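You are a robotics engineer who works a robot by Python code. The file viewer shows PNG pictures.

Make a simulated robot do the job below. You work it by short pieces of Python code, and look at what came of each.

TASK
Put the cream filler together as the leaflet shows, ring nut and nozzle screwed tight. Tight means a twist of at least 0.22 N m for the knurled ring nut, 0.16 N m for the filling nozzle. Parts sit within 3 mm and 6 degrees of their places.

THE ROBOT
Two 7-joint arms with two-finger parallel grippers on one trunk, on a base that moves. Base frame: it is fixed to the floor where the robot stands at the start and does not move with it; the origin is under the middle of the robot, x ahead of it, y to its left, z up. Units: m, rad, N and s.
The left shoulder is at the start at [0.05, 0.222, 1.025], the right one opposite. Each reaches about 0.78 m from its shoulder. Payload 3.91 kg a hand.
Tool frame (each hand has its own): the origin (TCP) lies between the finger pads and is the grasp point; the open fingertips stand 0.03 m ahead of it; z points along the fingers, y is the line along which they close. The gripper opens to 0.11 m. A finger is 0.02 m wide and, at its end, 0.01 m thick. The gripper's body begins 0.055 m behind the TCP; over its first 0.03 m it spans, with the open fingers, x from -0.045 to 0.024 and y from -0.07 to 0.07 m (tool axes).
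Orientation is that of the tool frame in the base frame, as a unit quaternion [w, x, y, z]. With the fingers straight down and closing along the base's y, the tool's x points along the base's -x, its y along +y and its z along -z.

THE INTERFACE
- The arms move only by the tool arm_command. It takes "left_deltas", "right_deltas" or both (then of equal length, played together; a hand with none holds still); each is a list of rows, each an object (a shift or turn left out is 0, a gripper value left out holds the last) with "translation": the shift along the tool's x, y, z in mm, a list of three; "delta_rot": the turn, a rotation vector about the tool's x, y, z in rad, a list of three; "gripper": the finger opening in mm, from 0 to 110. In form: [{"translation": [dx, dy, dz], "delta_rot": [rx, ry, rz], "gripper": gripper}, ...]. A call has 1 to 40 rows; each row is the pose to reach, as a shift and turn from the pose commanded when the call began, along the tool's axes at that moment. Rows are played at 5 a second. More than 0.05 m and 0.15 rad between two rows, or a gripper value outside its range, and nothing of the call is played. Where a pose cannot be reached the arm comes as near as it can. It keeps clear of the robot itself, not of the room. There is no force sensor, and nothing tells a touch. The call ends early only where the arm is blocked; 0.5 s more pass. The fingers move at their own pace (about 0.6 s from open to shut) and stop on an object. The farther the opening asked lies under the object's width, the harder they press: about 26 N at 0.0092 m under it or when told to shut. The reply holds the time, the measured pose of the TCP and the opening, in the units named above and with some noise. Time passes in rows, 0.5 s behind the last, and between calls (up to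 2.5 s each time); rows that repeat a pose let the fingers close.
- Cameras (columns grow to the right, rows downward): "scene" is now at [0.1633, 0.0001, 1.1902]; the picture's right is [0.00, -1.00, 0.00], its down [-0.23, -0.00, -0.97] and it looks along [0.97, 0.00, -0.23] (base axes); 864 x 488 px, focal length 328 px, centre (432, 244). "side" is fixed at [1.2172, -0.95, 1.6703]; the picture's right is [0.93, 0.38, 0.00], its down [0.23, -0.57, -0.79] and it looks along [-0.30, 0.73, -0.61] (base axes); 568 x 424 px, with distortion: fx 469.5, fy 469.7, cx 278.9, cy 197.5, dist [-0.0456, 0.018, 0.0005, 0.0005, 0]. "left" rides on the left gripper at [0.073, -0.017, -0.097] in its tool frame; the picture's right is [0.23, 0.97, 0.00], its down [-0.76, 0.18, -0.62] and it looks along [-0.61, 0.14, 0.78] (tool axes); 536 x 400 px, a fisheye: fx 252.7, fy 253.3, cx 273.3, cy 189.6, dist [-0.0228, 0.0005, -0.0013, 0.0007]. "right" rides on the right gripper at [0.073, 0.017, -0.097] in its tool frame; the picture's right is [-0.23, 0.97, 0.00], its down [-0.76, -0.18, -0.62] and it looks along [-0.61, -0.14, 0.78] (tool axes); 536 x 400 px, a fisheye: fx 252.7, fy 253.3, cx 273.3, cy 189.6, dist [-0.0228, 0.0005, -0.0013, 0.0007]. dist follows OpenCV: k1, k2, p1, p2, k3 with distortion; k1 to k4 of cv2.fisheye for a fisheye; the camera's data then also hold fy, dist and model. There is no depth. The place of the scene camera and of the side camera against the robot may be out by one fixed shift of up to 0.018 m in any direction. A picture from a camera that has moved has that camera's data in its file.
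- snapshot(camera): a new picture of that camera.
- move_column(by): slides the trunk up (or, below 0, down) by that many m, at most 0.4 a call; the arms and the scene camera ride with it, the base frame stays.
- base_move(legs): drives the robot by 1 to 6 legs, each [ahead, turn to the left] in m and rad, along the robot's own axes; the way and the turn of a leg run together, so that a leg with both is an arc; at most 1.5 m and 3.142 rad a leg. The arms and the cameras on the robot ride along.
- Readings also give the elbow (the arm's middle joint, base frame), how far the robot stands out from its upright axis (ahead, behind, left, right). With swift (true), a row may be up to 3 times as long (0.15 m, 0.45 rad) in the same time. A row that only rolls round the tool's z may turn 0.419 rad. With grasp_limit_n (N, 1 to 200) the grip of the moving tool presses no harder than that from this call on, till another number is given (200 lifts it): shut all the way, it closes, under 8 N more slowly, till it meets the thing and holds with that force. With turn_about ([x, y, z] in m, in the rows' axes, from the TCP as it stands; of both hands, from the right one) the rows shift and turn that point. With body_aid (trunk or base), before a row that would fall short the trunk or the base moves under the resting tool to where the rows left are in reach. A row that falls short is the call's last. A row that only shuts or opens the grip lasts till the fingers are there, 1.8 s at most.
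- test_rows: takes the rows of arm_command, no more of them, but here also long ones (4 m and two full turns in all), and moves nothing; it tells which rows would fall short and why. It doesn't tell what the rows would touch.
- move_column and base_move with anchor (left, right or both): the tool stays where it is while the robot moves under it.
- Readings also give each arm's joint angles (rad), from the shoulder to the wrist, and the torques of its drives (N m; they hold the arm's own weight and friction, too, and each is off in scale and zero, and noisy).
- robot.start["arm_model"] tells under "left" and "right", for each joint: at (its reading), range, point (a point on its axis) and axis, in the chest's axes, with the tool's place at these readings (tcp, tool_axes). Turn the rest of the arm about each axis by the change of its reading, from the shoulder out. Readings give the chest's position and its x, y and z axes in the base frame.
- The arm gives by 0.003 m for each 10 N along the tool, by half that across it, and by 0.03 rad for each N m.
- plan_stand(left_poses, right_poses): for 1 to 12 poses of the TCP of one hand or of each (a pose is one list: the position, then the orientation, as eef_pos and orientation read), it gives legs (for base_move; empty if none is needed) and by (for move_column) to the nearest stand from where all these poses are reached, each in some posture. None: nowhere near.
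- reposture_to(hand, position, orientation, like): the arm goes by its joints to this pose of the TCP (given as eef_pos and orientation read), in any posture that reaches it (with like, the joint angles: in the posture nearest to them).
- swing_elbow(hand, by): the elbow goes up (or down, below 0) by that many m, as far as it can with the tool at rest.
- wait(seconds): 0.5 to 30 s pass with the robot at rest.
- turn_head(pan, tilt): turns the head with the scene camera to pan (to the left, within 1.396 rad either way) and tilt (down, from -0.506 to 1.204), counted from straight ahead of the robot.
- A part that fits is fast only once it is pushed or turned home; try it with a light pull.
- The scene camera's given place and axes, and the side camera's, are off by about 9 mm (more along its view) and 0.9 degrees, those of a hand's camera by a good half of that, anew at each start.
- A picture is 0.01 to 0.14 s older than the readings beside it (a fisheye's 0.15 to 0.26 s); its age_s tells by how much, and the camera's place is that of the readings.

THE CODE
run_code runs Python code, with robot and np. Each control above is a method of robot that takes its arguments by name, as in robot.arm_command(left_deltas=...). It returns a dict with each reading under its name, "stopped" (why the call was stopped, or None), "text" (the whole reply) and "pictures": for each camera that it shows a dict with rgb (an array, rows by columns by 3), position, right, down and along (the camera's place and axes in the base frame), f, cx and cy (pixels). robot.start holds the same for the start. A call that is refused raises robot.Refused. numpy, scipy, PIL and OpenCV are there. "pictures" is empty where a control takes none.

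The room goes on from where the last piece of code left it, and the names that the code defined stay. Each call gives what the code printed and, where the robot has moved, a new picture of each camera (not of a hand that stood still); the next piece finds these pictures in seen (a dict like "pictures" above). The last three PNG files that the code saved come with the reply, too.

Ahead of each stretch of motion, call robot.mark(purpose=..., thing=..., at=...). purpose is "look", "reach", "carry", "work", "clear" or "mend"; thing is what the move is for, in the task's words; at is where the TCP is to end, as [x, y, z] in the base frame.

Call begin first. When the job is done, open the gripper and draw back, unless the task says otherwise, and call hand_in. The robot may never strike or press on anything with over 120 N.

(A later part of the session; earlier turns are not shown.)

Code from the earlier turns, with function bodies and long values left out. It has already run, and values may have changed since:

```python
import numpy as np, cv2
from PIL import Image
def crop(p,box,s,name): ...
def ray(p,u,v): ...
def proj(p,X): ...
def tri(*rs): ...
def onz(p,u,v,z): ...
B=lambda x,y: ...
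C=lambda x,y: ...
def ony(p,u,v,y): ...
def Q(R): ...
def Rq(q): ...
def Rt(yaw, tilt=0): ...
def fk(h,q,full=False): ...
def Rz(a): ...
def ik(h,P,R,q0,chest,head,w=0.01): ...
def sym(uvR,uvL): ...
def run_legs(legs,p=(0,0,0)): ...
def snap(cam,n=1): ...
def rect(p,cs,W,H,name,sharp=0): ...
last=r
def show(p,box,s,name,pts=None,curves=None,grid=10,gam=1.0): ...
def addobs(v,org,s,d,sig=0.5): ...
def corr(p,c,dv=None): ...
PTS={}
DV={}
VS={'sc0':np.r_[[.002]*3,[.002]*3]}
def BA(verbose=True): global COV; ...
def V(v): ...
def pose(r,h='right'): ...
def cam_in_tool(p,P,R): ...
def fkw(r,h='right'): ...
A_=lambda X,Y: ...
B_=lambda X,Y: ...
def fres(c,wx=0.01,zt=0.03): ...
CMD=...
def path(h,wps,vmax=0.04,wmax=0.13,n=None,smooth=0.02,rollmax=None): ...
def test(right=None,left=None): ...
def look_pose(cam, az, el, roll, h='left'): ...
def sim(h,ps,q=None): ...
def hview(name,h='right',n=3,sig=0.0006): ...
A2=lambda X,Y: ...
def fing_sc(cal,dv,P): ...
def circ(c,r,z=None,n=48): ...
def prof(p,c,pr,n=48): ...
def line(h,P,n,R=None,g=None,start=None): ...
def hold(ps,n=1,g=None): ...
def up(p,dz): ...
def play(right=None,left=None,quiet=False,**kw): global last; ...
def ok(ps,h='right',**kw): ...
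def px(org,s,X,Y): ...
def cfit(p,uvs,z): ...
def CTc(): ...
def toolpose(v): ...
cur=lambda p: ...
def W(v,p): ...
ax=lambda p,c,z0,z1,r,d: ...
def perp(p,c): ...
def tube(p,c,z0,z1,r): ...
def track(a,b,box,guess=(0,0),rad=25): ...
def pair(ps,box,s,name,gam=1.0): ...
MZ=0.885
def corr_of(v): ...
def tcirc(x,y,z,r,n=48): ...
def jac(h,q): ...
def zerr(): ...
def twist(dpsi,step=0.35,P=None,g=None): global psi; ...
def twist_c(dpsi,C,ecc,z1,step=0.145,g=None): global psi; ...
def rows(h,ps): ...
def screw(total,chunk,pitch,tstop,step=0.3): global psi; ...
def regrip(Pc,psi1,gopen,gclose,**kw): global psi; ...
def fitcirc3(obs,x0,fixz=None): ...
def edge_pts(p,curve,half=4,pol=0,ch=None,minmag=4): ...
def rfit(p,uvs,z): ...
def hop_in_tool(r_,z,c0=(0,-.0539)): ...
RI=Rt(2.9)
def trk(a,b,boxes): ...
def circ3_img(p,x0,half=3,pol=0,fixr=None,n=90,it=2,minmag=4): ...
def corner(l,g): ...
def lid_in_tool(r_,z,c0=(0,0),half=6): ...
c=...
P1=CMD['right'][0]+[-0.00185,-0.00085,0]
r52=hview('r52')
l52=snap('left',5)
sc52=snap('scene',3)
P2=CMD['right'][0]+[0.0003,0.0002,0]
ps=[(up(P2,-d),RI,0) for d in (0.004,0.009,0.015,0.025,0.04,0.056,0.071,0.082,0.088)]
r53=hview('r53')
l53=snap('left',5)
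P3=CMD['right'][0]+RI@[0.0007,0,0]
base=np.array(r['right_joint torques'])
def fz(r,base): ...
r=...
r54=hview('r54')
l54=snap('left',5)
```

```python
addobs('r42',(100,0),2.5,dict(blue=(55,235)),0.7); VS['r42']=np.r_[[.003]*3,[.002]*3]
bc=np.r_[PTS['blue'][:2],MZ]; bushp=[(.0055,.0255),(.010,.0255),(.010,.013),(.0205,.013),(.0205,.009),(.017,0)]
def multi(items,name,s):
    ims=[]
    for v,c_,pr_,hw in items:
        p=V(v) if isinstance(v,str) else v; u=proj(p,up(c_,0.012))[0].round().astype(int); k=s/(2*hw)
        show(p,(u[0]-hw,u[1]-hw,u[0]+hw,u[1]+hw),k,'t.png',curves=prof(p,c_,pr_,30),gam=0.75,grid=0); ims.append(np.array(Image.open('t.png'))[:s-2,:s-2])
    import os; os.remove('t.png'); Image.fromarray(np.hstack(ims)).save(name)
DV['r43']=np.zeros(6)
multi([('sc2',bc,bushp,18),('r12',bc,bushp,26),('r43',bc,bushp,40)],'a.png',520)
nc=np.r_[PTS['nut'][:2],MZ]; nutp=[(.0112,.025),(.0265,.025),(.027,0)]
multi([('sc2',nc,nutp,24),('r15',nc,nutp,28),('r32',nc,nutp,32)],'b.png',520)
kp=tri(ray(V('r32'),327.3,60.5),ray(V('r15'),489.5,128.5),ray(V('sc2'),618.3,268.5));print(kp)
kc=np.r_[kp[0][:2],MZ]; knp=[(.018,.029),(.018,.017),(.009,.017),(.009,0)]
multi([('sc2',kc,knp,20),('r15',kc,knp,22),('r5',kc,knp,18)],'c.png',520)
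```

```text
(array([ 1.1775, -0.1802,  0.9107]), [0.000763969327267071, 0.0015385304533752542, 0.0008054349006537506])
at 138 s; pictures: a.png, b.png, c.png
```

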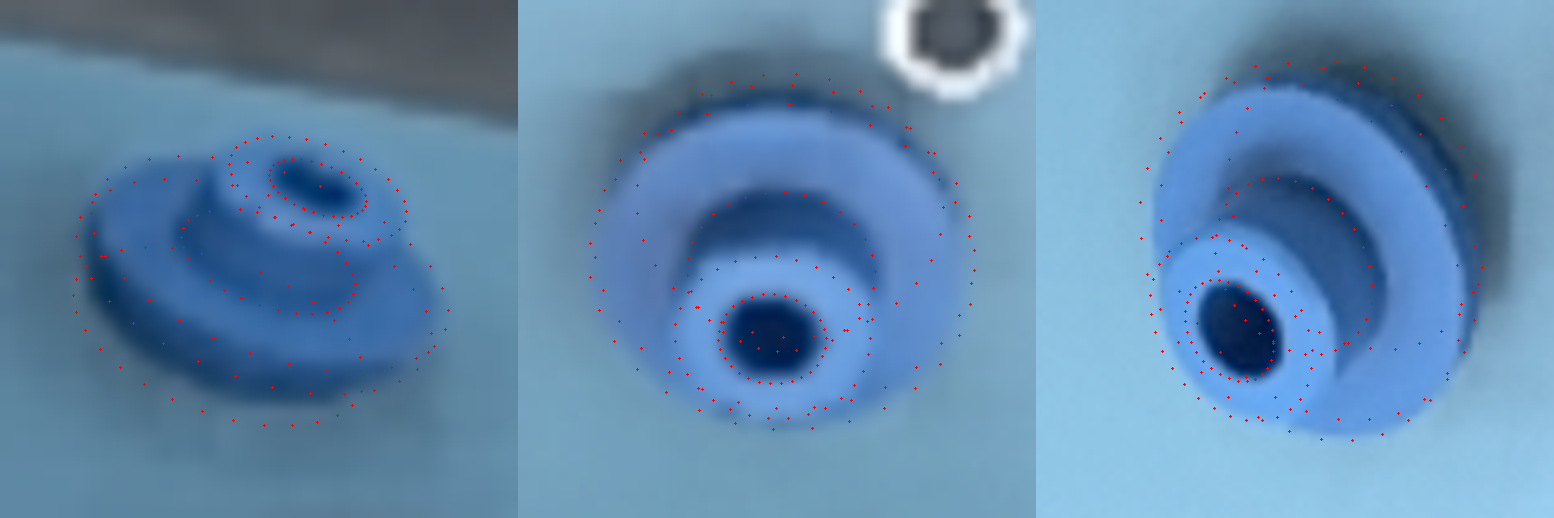

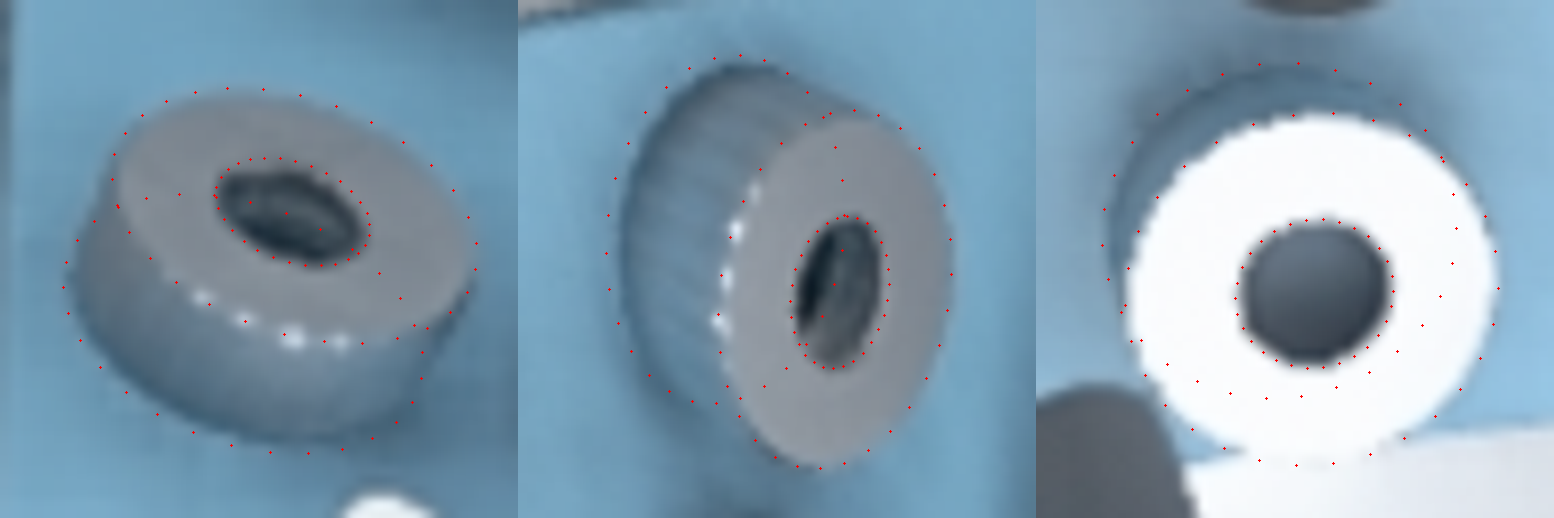

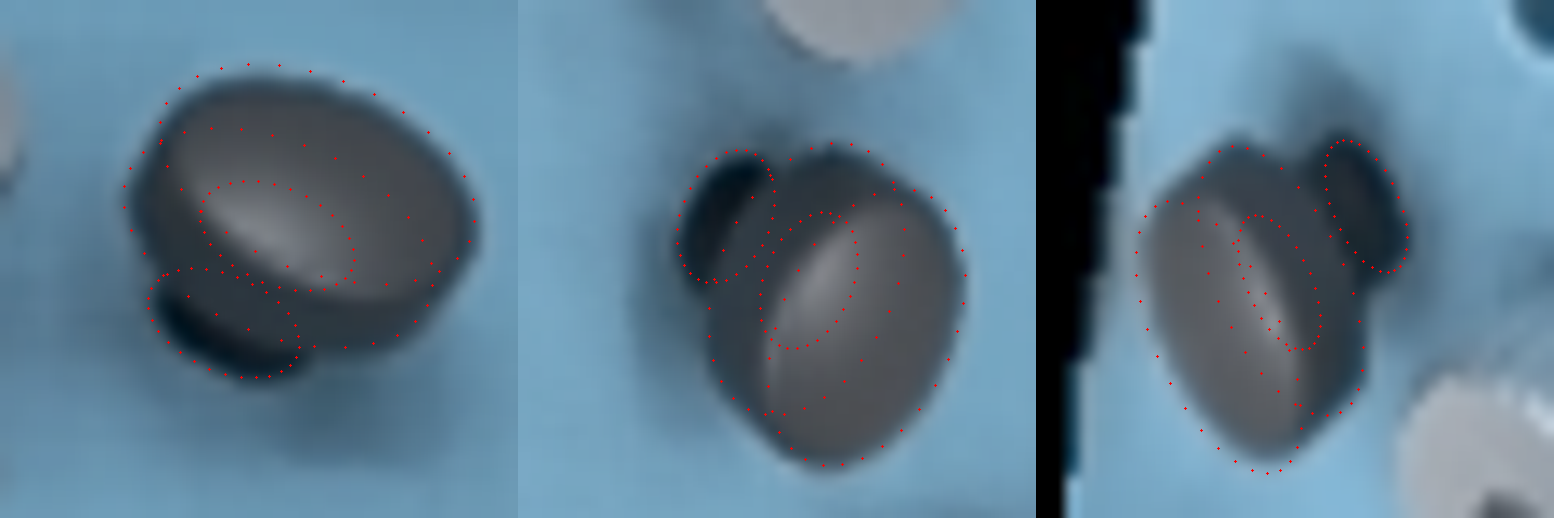

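```python
Pd=up(CMD['right'][0],0.005)
robot.mark(purpose="clear",thing="piston",at=[Pd[0],Pd[1],1.135])
r=play(right=[(Pd,RI,0),(Pd,RI,28)],quiet=True)
RB=Rt(2.0); H=np.r_[PTS['blue'][:2],0.965]-[0.0008,0.0002,0]
ps=path('right',[(up(Pd,0.07),RI,30),((1.10,-0.125,1.125),Rt(2.45),36),(up(H,0.07)+[-0.015,0.01,0],RB,40),(H,RB,40)],smooth=0.012)
if ok(ps) and ok(ps+[(up(H,-0.036),RB,40)]):
    robot.mark(purpose="reach",thing="blue guide bush",at=[H[0],H[1],0.930])
    r=play(right=ps)
    r55=hview('r55'); r55b=snap('right',3); l55=snap('left',5); sc55=snap('scene',4); sd55=snap('side',4)
    show(W('r55',r55b),(215,70,315,175),8,'a.png',curves=prof(V('r55'),bc,bushp,36),gam=0.8)
    c=PTS['bar']
    show(W('l2',l55),(245,10,315,90),11,'b.png',curves=tube(V('l2'),c,.95,1.027,.021)+tube(V('l2'),c,1.027,1.082,.0048))
    show(W('sc2',sc55),(425,290,500,385),9,'c.png',curves=tube(V('sc2'),c,.95,1.027,.021)+tube(V('sc2'),c,1.0,1.082,.0048)+[proj(V('sc2'),circ(c,.0035,1.082,24))])
```

```text
right t 142.9 cmd [ 1.3189 -0.2709  0.965 ] err mm [-2.2 -0.2 -0.5] fk [-0.2  0.6  1.3] rot [ 0.002  0.003 -0.002] gap 0.0396 
   q [1.536, 0.93, -1.716, 0.761, 1.684, -1.435, -1.665] tau [10.5, 0.79, 5.38, -0.04, -0.1, 0.09, -0.08] chest z 1.2023
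r55 tcp [ 1.3182 -0.2708  0.9651] cands-cmd mm [[-0.4, -0.2, -0.3], [-2.2, -0.2, -0.5], [-0.2, 0.6, 1.3]] rot [ 0.0036 -0.     -0.0019]
at 143 s; pictures: scene, right, side, a.png, b.png, c.png
```

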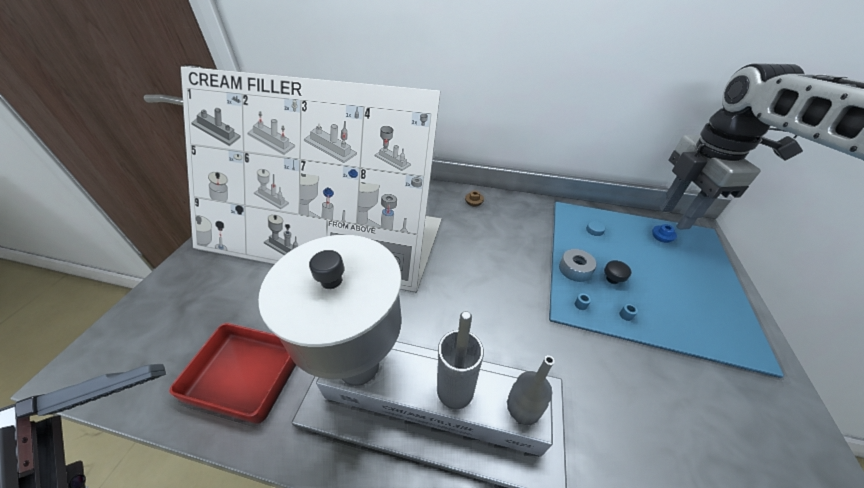

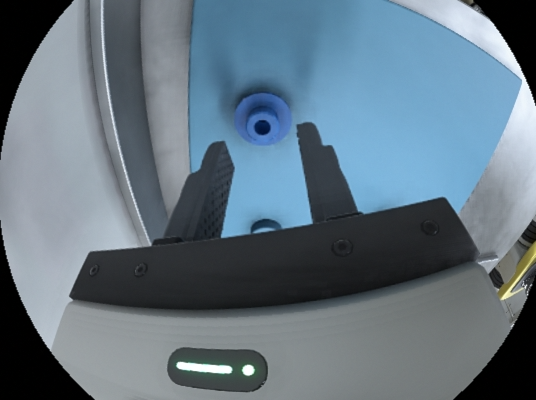

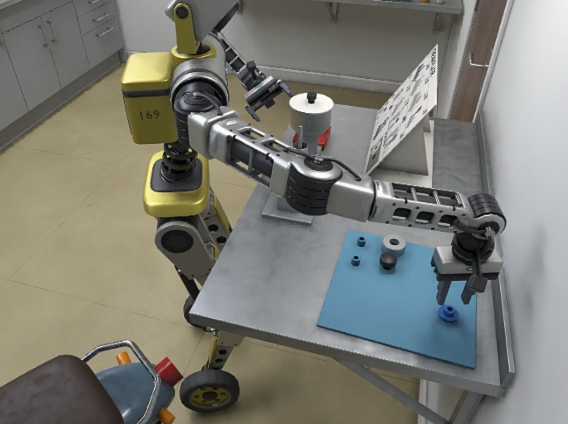

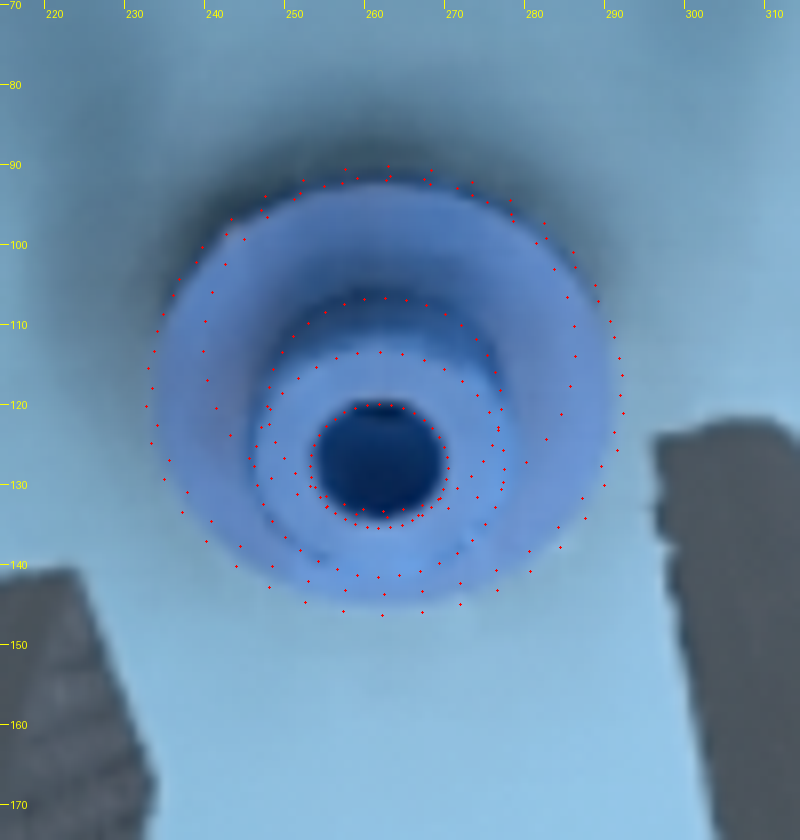

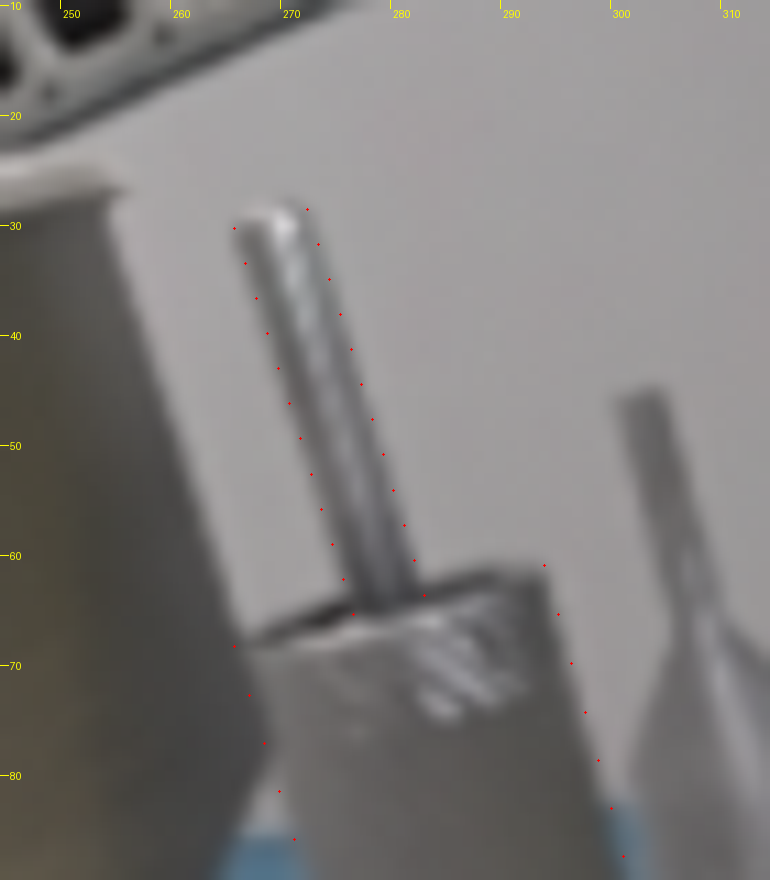

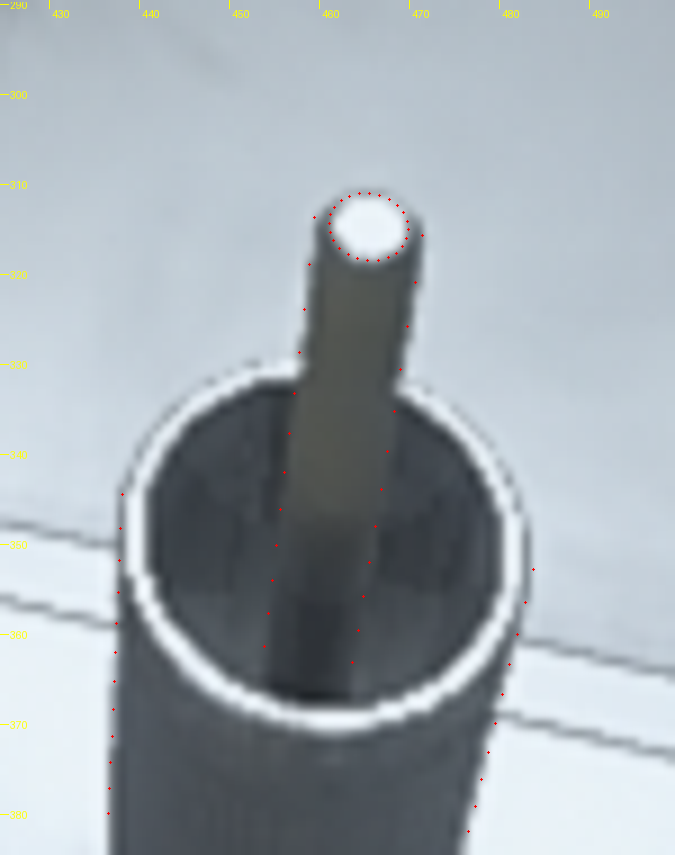

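```python
a=onz(CTc(),261.9,126.7,0.0547); print(a)
G=CMD['right'][0]+RB@[a[0]+0.0004,a[1]+0.0002,0]; G[2]=0.9305
r=play(right=[(up(G,dz),RB,g) for dz,g in ((0.024,38),(0.009,36),(0.002,34),(0,34))]); r56=hview('r56',n=2)
def hole_in_tool(r_,z,rad,c0=(0,0),half=5):
    p=CTc(); p['rgb']=r_['rgb']; e=edge_pts(p,proj(p,circ([c0[0],c0[1],z],rad,n=60)),half,1); return rfit(p,e,z)
h=hole_in_tool(r56,0.020,0.0054); print(h)
if np.hypot(*h[0][:2])<0.003:
    r=play(right=hold((G,RB,5),2)); r57=hview('r57',n=2); print(hole_in_tool(r57,0.020,0.0054))
    pair([r56,r57],(215,90,315,190),7,'a.png',0.8)
```

```text
[ 0.0015 -0.0011  0.0547]
right t 144.0 cmd [ 1.3205 -0.2722  0.9305] err mm [-0.9  0.6  0.3] fk [-0.3  0.5  2.2] rot [0.003 0.001 0.001] gap 0.0339 
   q [1.454, 0.897, -1.698, 0.696, 1.695, -1.374, -1.7] tau [10.32, 1.2, 4.87, -0.25, -0.01, 0.1, -0.07] chest z 1.2023
r56 tcp [ 1.32   -0.272   0.9313] cands-cmd mm [[-0.8, -0.5, 0.6], [-0.9, 0.6, 0.3], [-0.3, 0.5, 2.2]] rot [0.0009 0.0012 0.0021]
(array([-0.0005,  0.0005,  0.02  ]), np.float64(0.005222449972150476), 60, 60)
right t 144.7 cmd [ 1.3205 -0.2722  0.9305] err mm [-0.8  0.6  0.2] fk [-0.7  0.3  1.3] rot [0.003 0.001 0.001] gap 0.0206 
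   q [1.452, 0.897, -1.698, 0.696, 1.695, -1.374, -1.7] tau [10.42, 1.27, 4.9, -0.18, -0.04, 0.01, -0.05] chest z 1.2023
r57 tcp [ 1.3199 -0.2721  0.931 ] cands-cmd mm [[-0.8, -0.4, 0.5], [-0.8, 0.6, 0.2], [-0.7, 0.3, 1.3]] rot [0.0009 0.0011 0.0021]
(array([-0.0013, -0.0001,  0.02  ]), np.float64(0.005285891794089706), 60, 60)
at 145 s; pictures: scene, right, side, a.png
```

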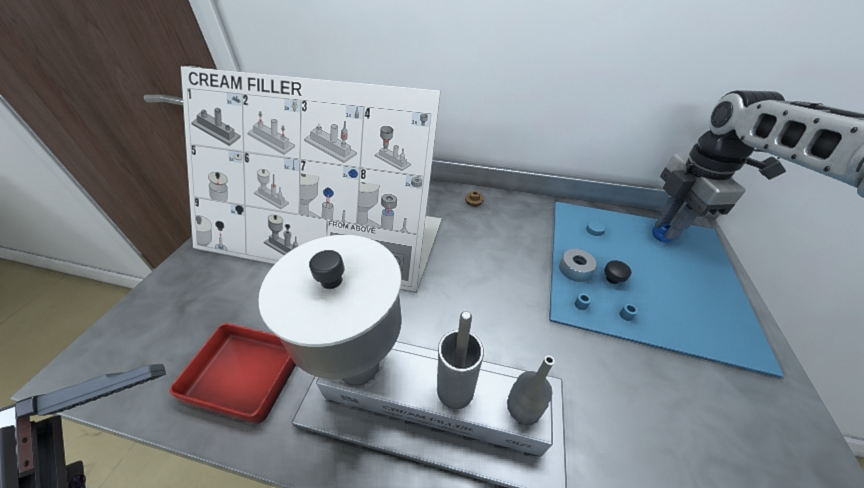

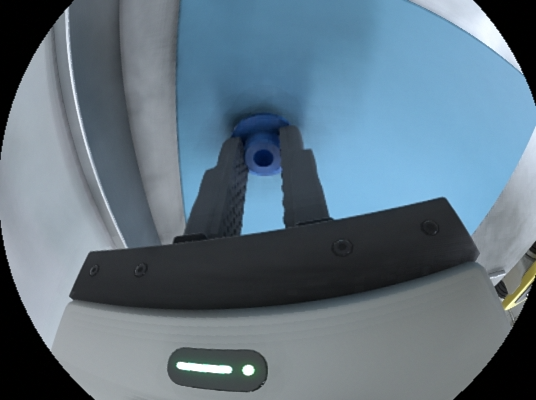

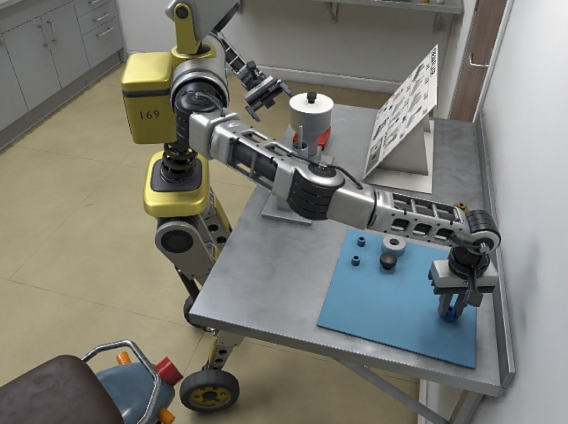

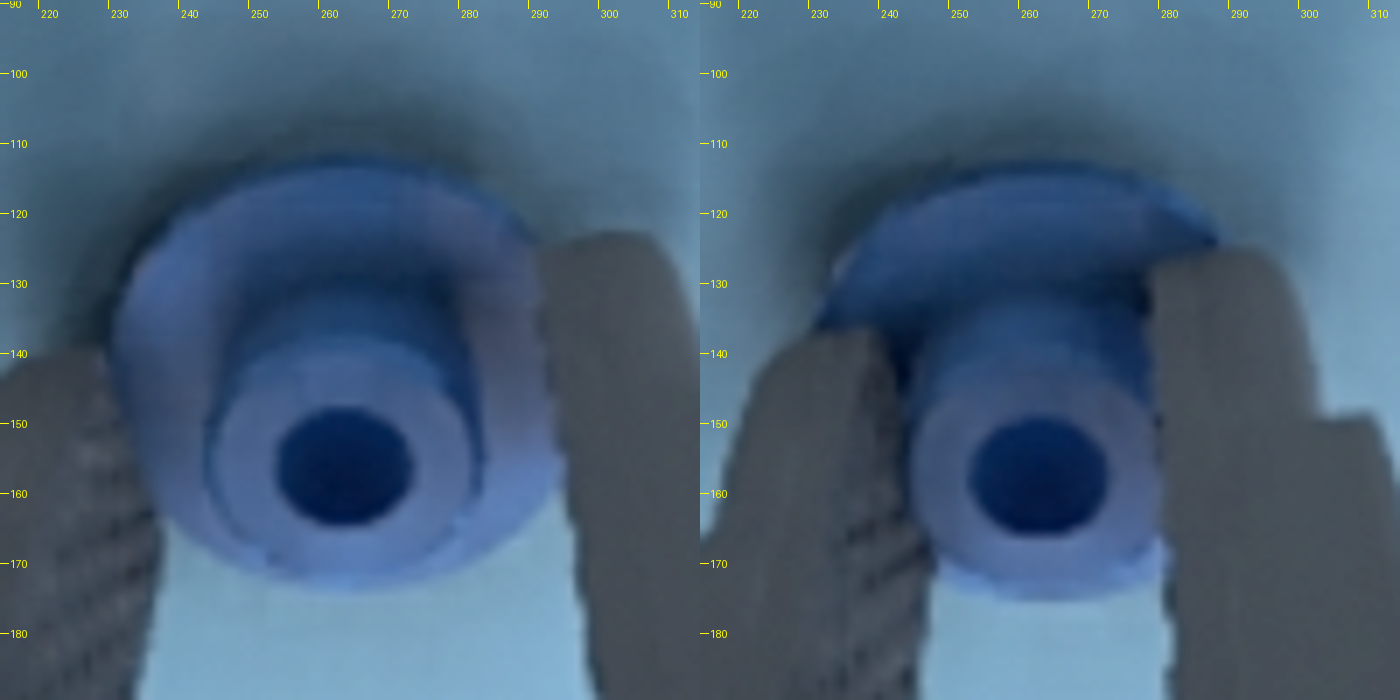

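```python
H=np.array([0.8908,0.0060,1.137])
sv=CMD['right']; CMD['right']=[up(G,0.008),RB,5]
ps=[(up(G,0.008),RB,5)]+path('right',[(up(G,0.06)+[-0.003,0,0],RB,5),((1.10,-0.12,1.14),Rt(2.45),5),((0.91,-0.003,1.17),Rt(2.87),5),(H,RI,5)],smooth=0.014); CMD['right']=sv
robot.mark(purpose="carry",thing="guide bush over the rod",at=[H[0],H[1],1.063])
def barrel_views(tag,rad,zlo,zhi,s=1):
    global rr_,ll_,ss_
    rr_=hview('r'+tag); ll_=snap('left',6); ss_=snap('scene',4); c=PTS['bar']
    show(W('l2',ll_),(235,0,315,90),10,'a.png',curves=tube(V('l2'),c,.97,1.027,.021)+tube(V('l2'),c,1.04,1.082,.0047)+sum([tube(V('l2'),c,zlo,zhi,x) for x in rad],[]))
    show(W('sc2',ss_),(420,255,515,385),7,'b.png',curves=tube(V('sc2'),c,.97,1.027,.021)+tube(V('sc2'),c,1.03,1.082,.0047)+sum([tube(V('sc2'),c,zlo,zhi,x) for x in rad],[]))
if ok(ps):
    r=play(right=ps); barrel_views('58',[.020],1.092,1.112); r58,l58,sc58=rr_,ll_,ss_
    h=hole_in_tool(r58,0.020,0.0054); print(h)
    show(r58,(210,55,320,190),7,'c.png',gam=0.8,curves=[tcirc(h[0][0],h[0][1],z,r_,36) for z,r_ in [(.055,.0047),(.11,.0185),(.11,.021),(.20,.021)]])
```

```text
right t 148.9 cmd [0.8908 0.006  1.137 ] err mm [-1.7  0.6 -0.7] fk [-1.2 -0.8 -0.5] rot [0.002 0.002 0.001] gap 0.0206 
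   q [2.025, 0.538, -1.518, 2.182, 2.053, -1.573, -0.735] tau [7.35, -0.06, 6.18, -1.43, -0.09, 0.11, -0.03] chest z 1.1977
r58 tcp [0.8897 0.0057 1.1366] cands-cmd mm [[-1.5, -0.8, -0.3], [-1.7, 0.6, -0.7], [-1.2, -0.8, -0.5]] rot [0.0039 0.0022 0.0007]
(array([-0.0013, -0.0001,  0.02  ]), np.float64(0.005257128973269739), 60, 60)
at 149 s; pictures: scene, right, side, a.png, b.png, c.png
```

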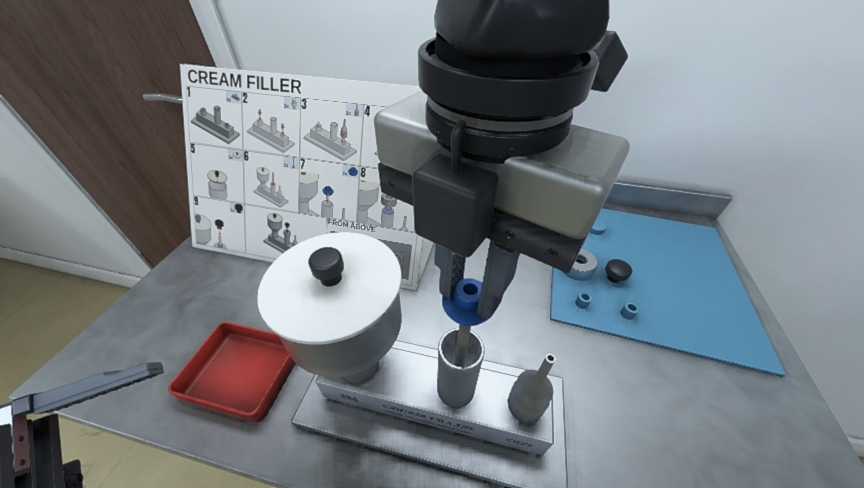

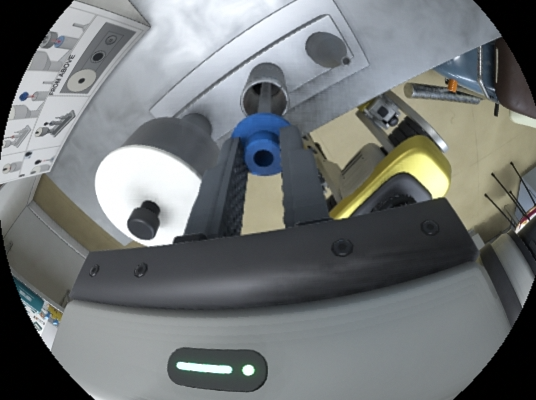

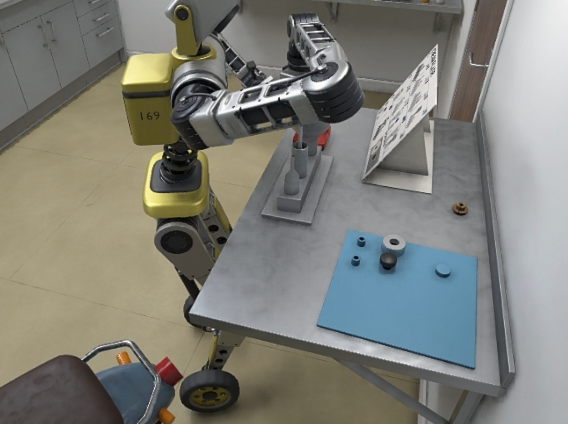

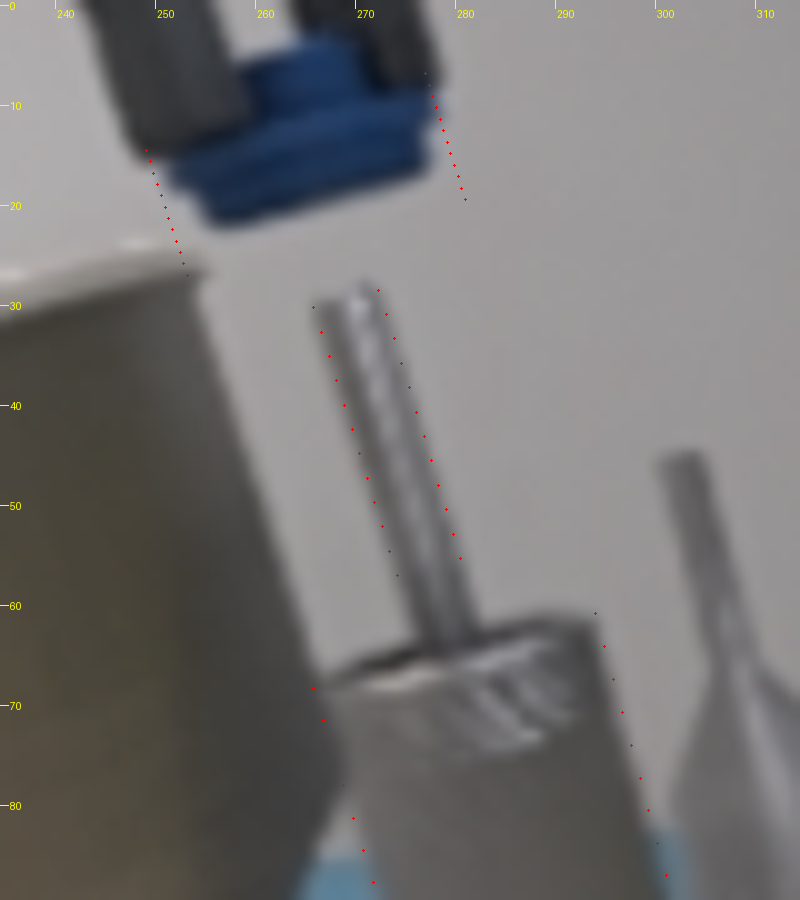

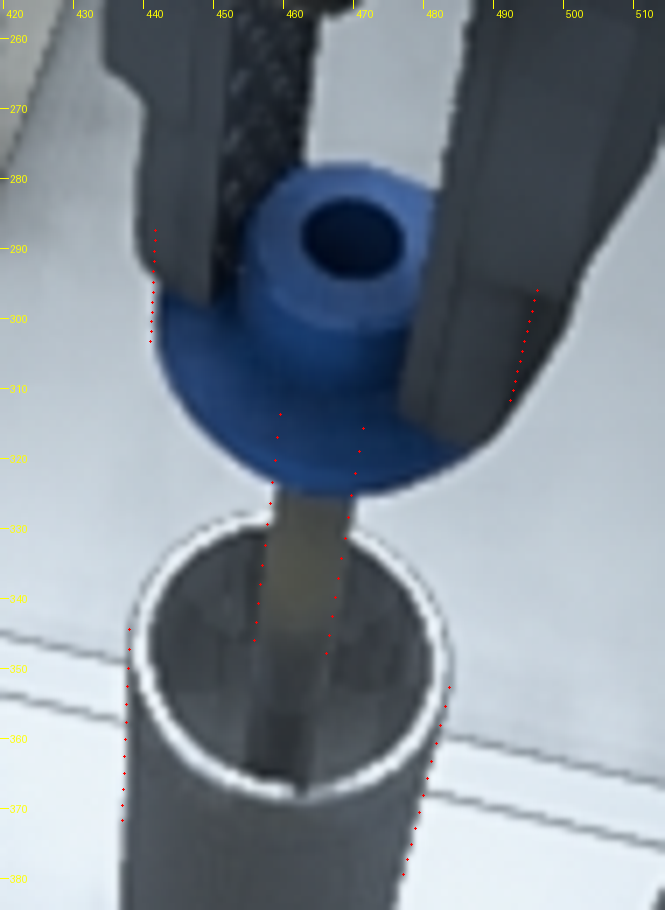

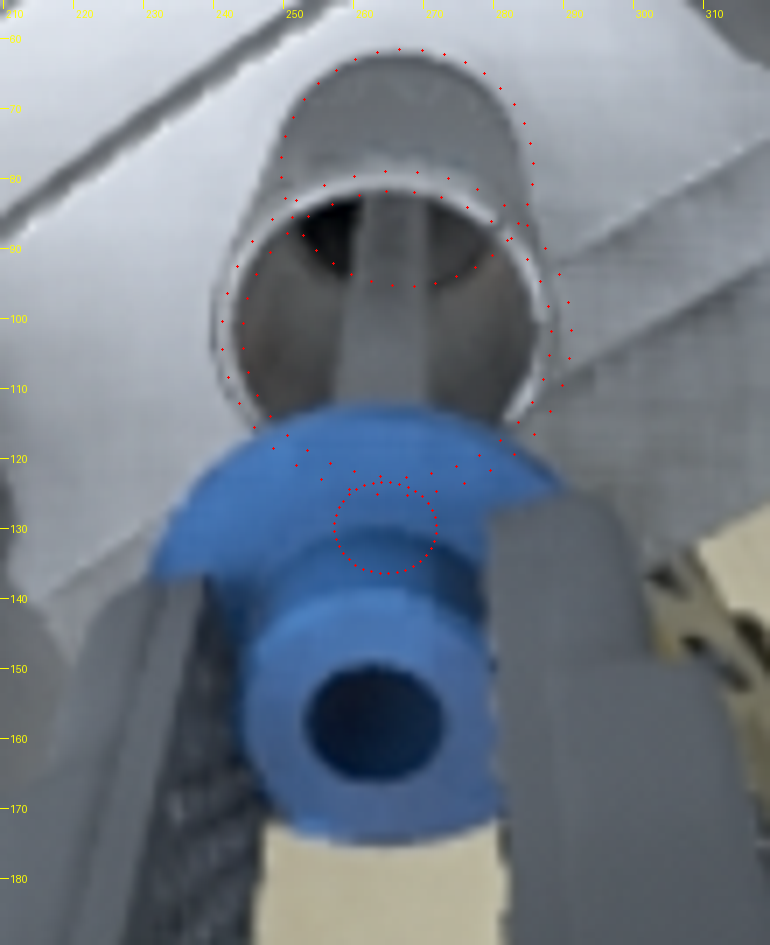

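```python
base_t=np.mean([robot.snapshot(camera='side')['right_joint torques'] for i in range(4)],0)
robot.mark(purpose='carry',thing='guide bush',at=[0.8911,0.007,1.063])
RI=CMD['right'][1]
Pb=np.array([0.8911,0.0070,1.137])
ps=path('right',[(up(Pb,-0.003),RI,5),(up(Pb,-0.024),RI,5)],vmax=0.006,smooth=0.002)
print(len(ps),[p[0] for p in ps])
r=play(right=ps)
print('fz',fz(r,base_t),'zerr',zerr())
barrel_views('59',[0.017],1.0675,1.0765)
show(rr_,(150,100,400,330),3.5,'c.png')
```

```text
Traceback (most recent call last):
  File "code82", line 1, in <module>
    base_t=np.mean([robot.snapshot(camera='side')['right_joint torques'] for i in range(4)],0)
                    ~~~~~~~~~~~~~~~~~~~~~~~~~~~~~^^^^^^^^^^^^^^^^^^^^^^^
KeyError: 'right_joint torques'
at 149 s; pictures: none, as the robot has not moved
```

```python
s_=robot.snapshot(camera='right'); print(s_.keys())
base_t=np.array(last['right_joint torques'])
robot.mark(purpose='carry',thing='guide bush',at=[0.8911,0.007,1.063])
RI=CMD['right'][1]
Pb=np.array([0.8911,0.0070,1.137])
ps=path('right',[(up(Pb,-0.003),RI,5),(up(Pb,-0.024),RI,5)],vmax=0.006,smooth=0.002)
print(len(ps),[p[0] for p in ps])
r=play(right=ps)
print('fz',fz(r,base_t),'zerr',zerr())
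barrel_views('59',[0.017],1.0675,1.0765)
show(rr_,(150,100,400,330),3.5,'c.png')
```

```text
dict_keys(['stopped', 'text', 'taken', 'pictures'])
6 [array([0.8909, 0.0065, 1.1353]), array([0.8911, 0.007 , 1.1305]), array([0.8911, 0.007 , 1.1251]), array([0.8911, 0.007 , 1.1197]), array([0.8911, 0.007 , 1.1148]), array([0.8911, 0.007 , 1.113 ])]
right t 150.4 cmd [0.8911 0.007  1.113 ] err mm [ 0.2  0.1 -0.9] fk [ 0.3 -0.2 -0. ] rot [ 0.002  0.002 -0.001] gap 0.0206 
   q [1.979, 0.538, -1.557, 2.21, 1.984, -1.536, -0.721] tau [7.47, 0.76, 6.3, -1.25, -0.03, 0.08, -0.08] chest z 1.1977
fz -0.6599619985655523 zerr -0.5
r59 tcp [0.8913 0.007  1.1127] cands-cmd mm [[0.4, 0.1, -0.2], [0.2, 0.1, -0.9], [0.3, -0.2, -0.0]] rot [0.0045 0.002  0.0016]
at 150 s; pictures: scene, right, side, a.png, b.png, c.png
```

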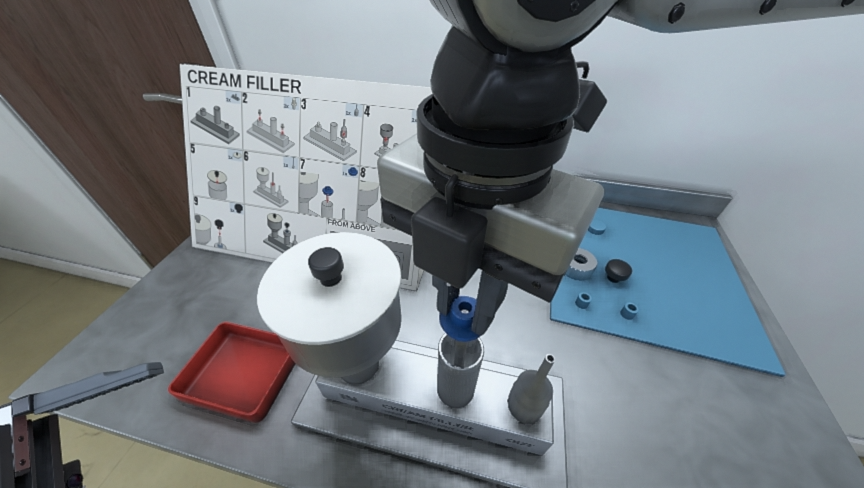

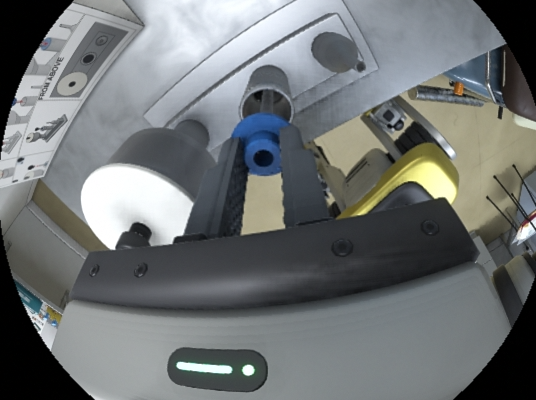

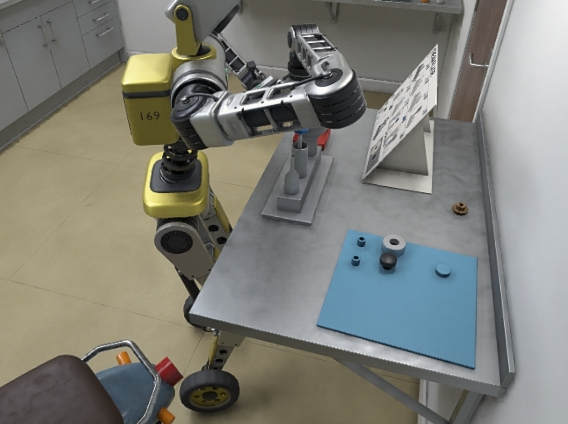

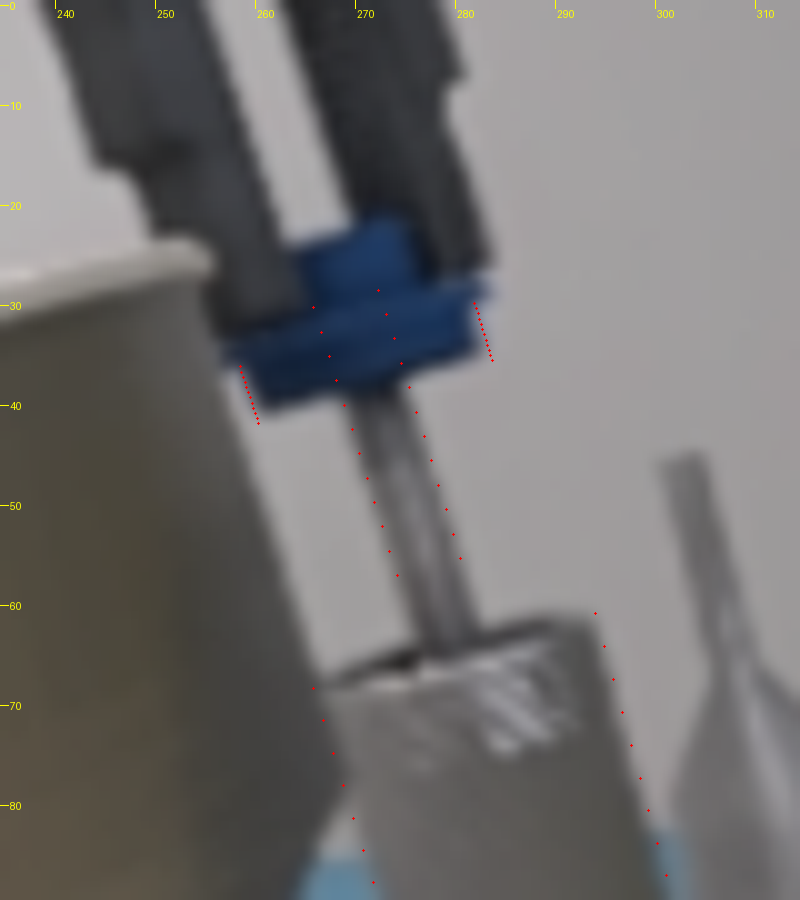

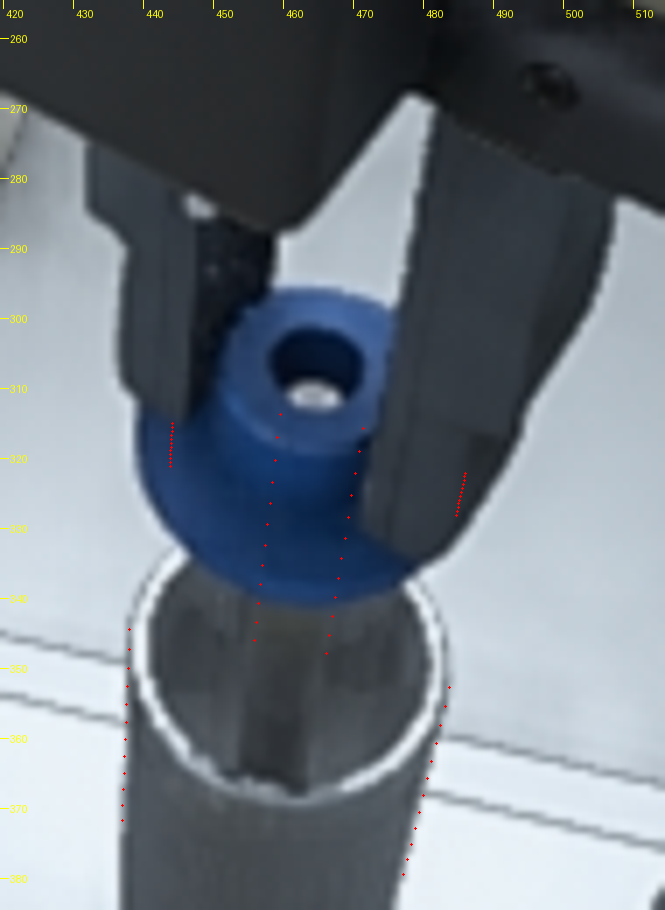

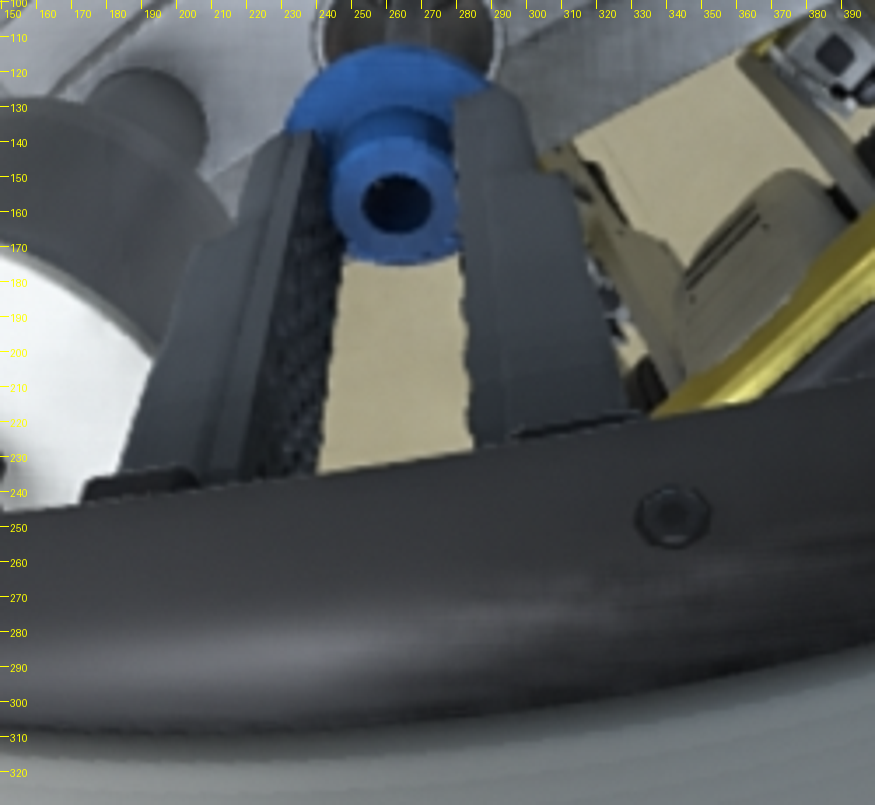

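```python
base_t=np.array(last['right_joint torques'])
ps=path('right',[(np.array([0.8910,0.0068,1.066]),RI,5)],vmax=0.008)
print(len(ps))
r=play(right=ps)
print('fz',fz(r,base_t),'zerr',zerr())
barrel_views('60',[0.021],1.0295,1.0335)
show(rr_,(150,60,400,290),3.5,'c.png')
```

```text
8
right t 152.5 cmd [0.891  0.0068 1.066 ] err mm [ 1.5 -0.8 -0.1] fk [ 0.1 -0.8  1.1] rot [ 0.     0.002 -0.001] gap 0.0206 
   q [1.895, 0.529, -1.655, 2.26, 1.84, -1.457, -0.686] tau [7.41, -0.49, 6.61, -1.03, -0.18, 0.68, -0.04] chest z 1.2008
fz 0.13600764028105392 zerr 0.5
r60 tcp [0.8915 0.006  1.0664] cands-cmd mm [[0.3, -1.5, 0.6], [1.5, -0.8, -0.1], [0.1, -0.8, 1.1]] rot [ 0.0022  0.0029 -0.0008]
at 152 s; pictures: scene, right, side, a.png, b.png, c.png
```

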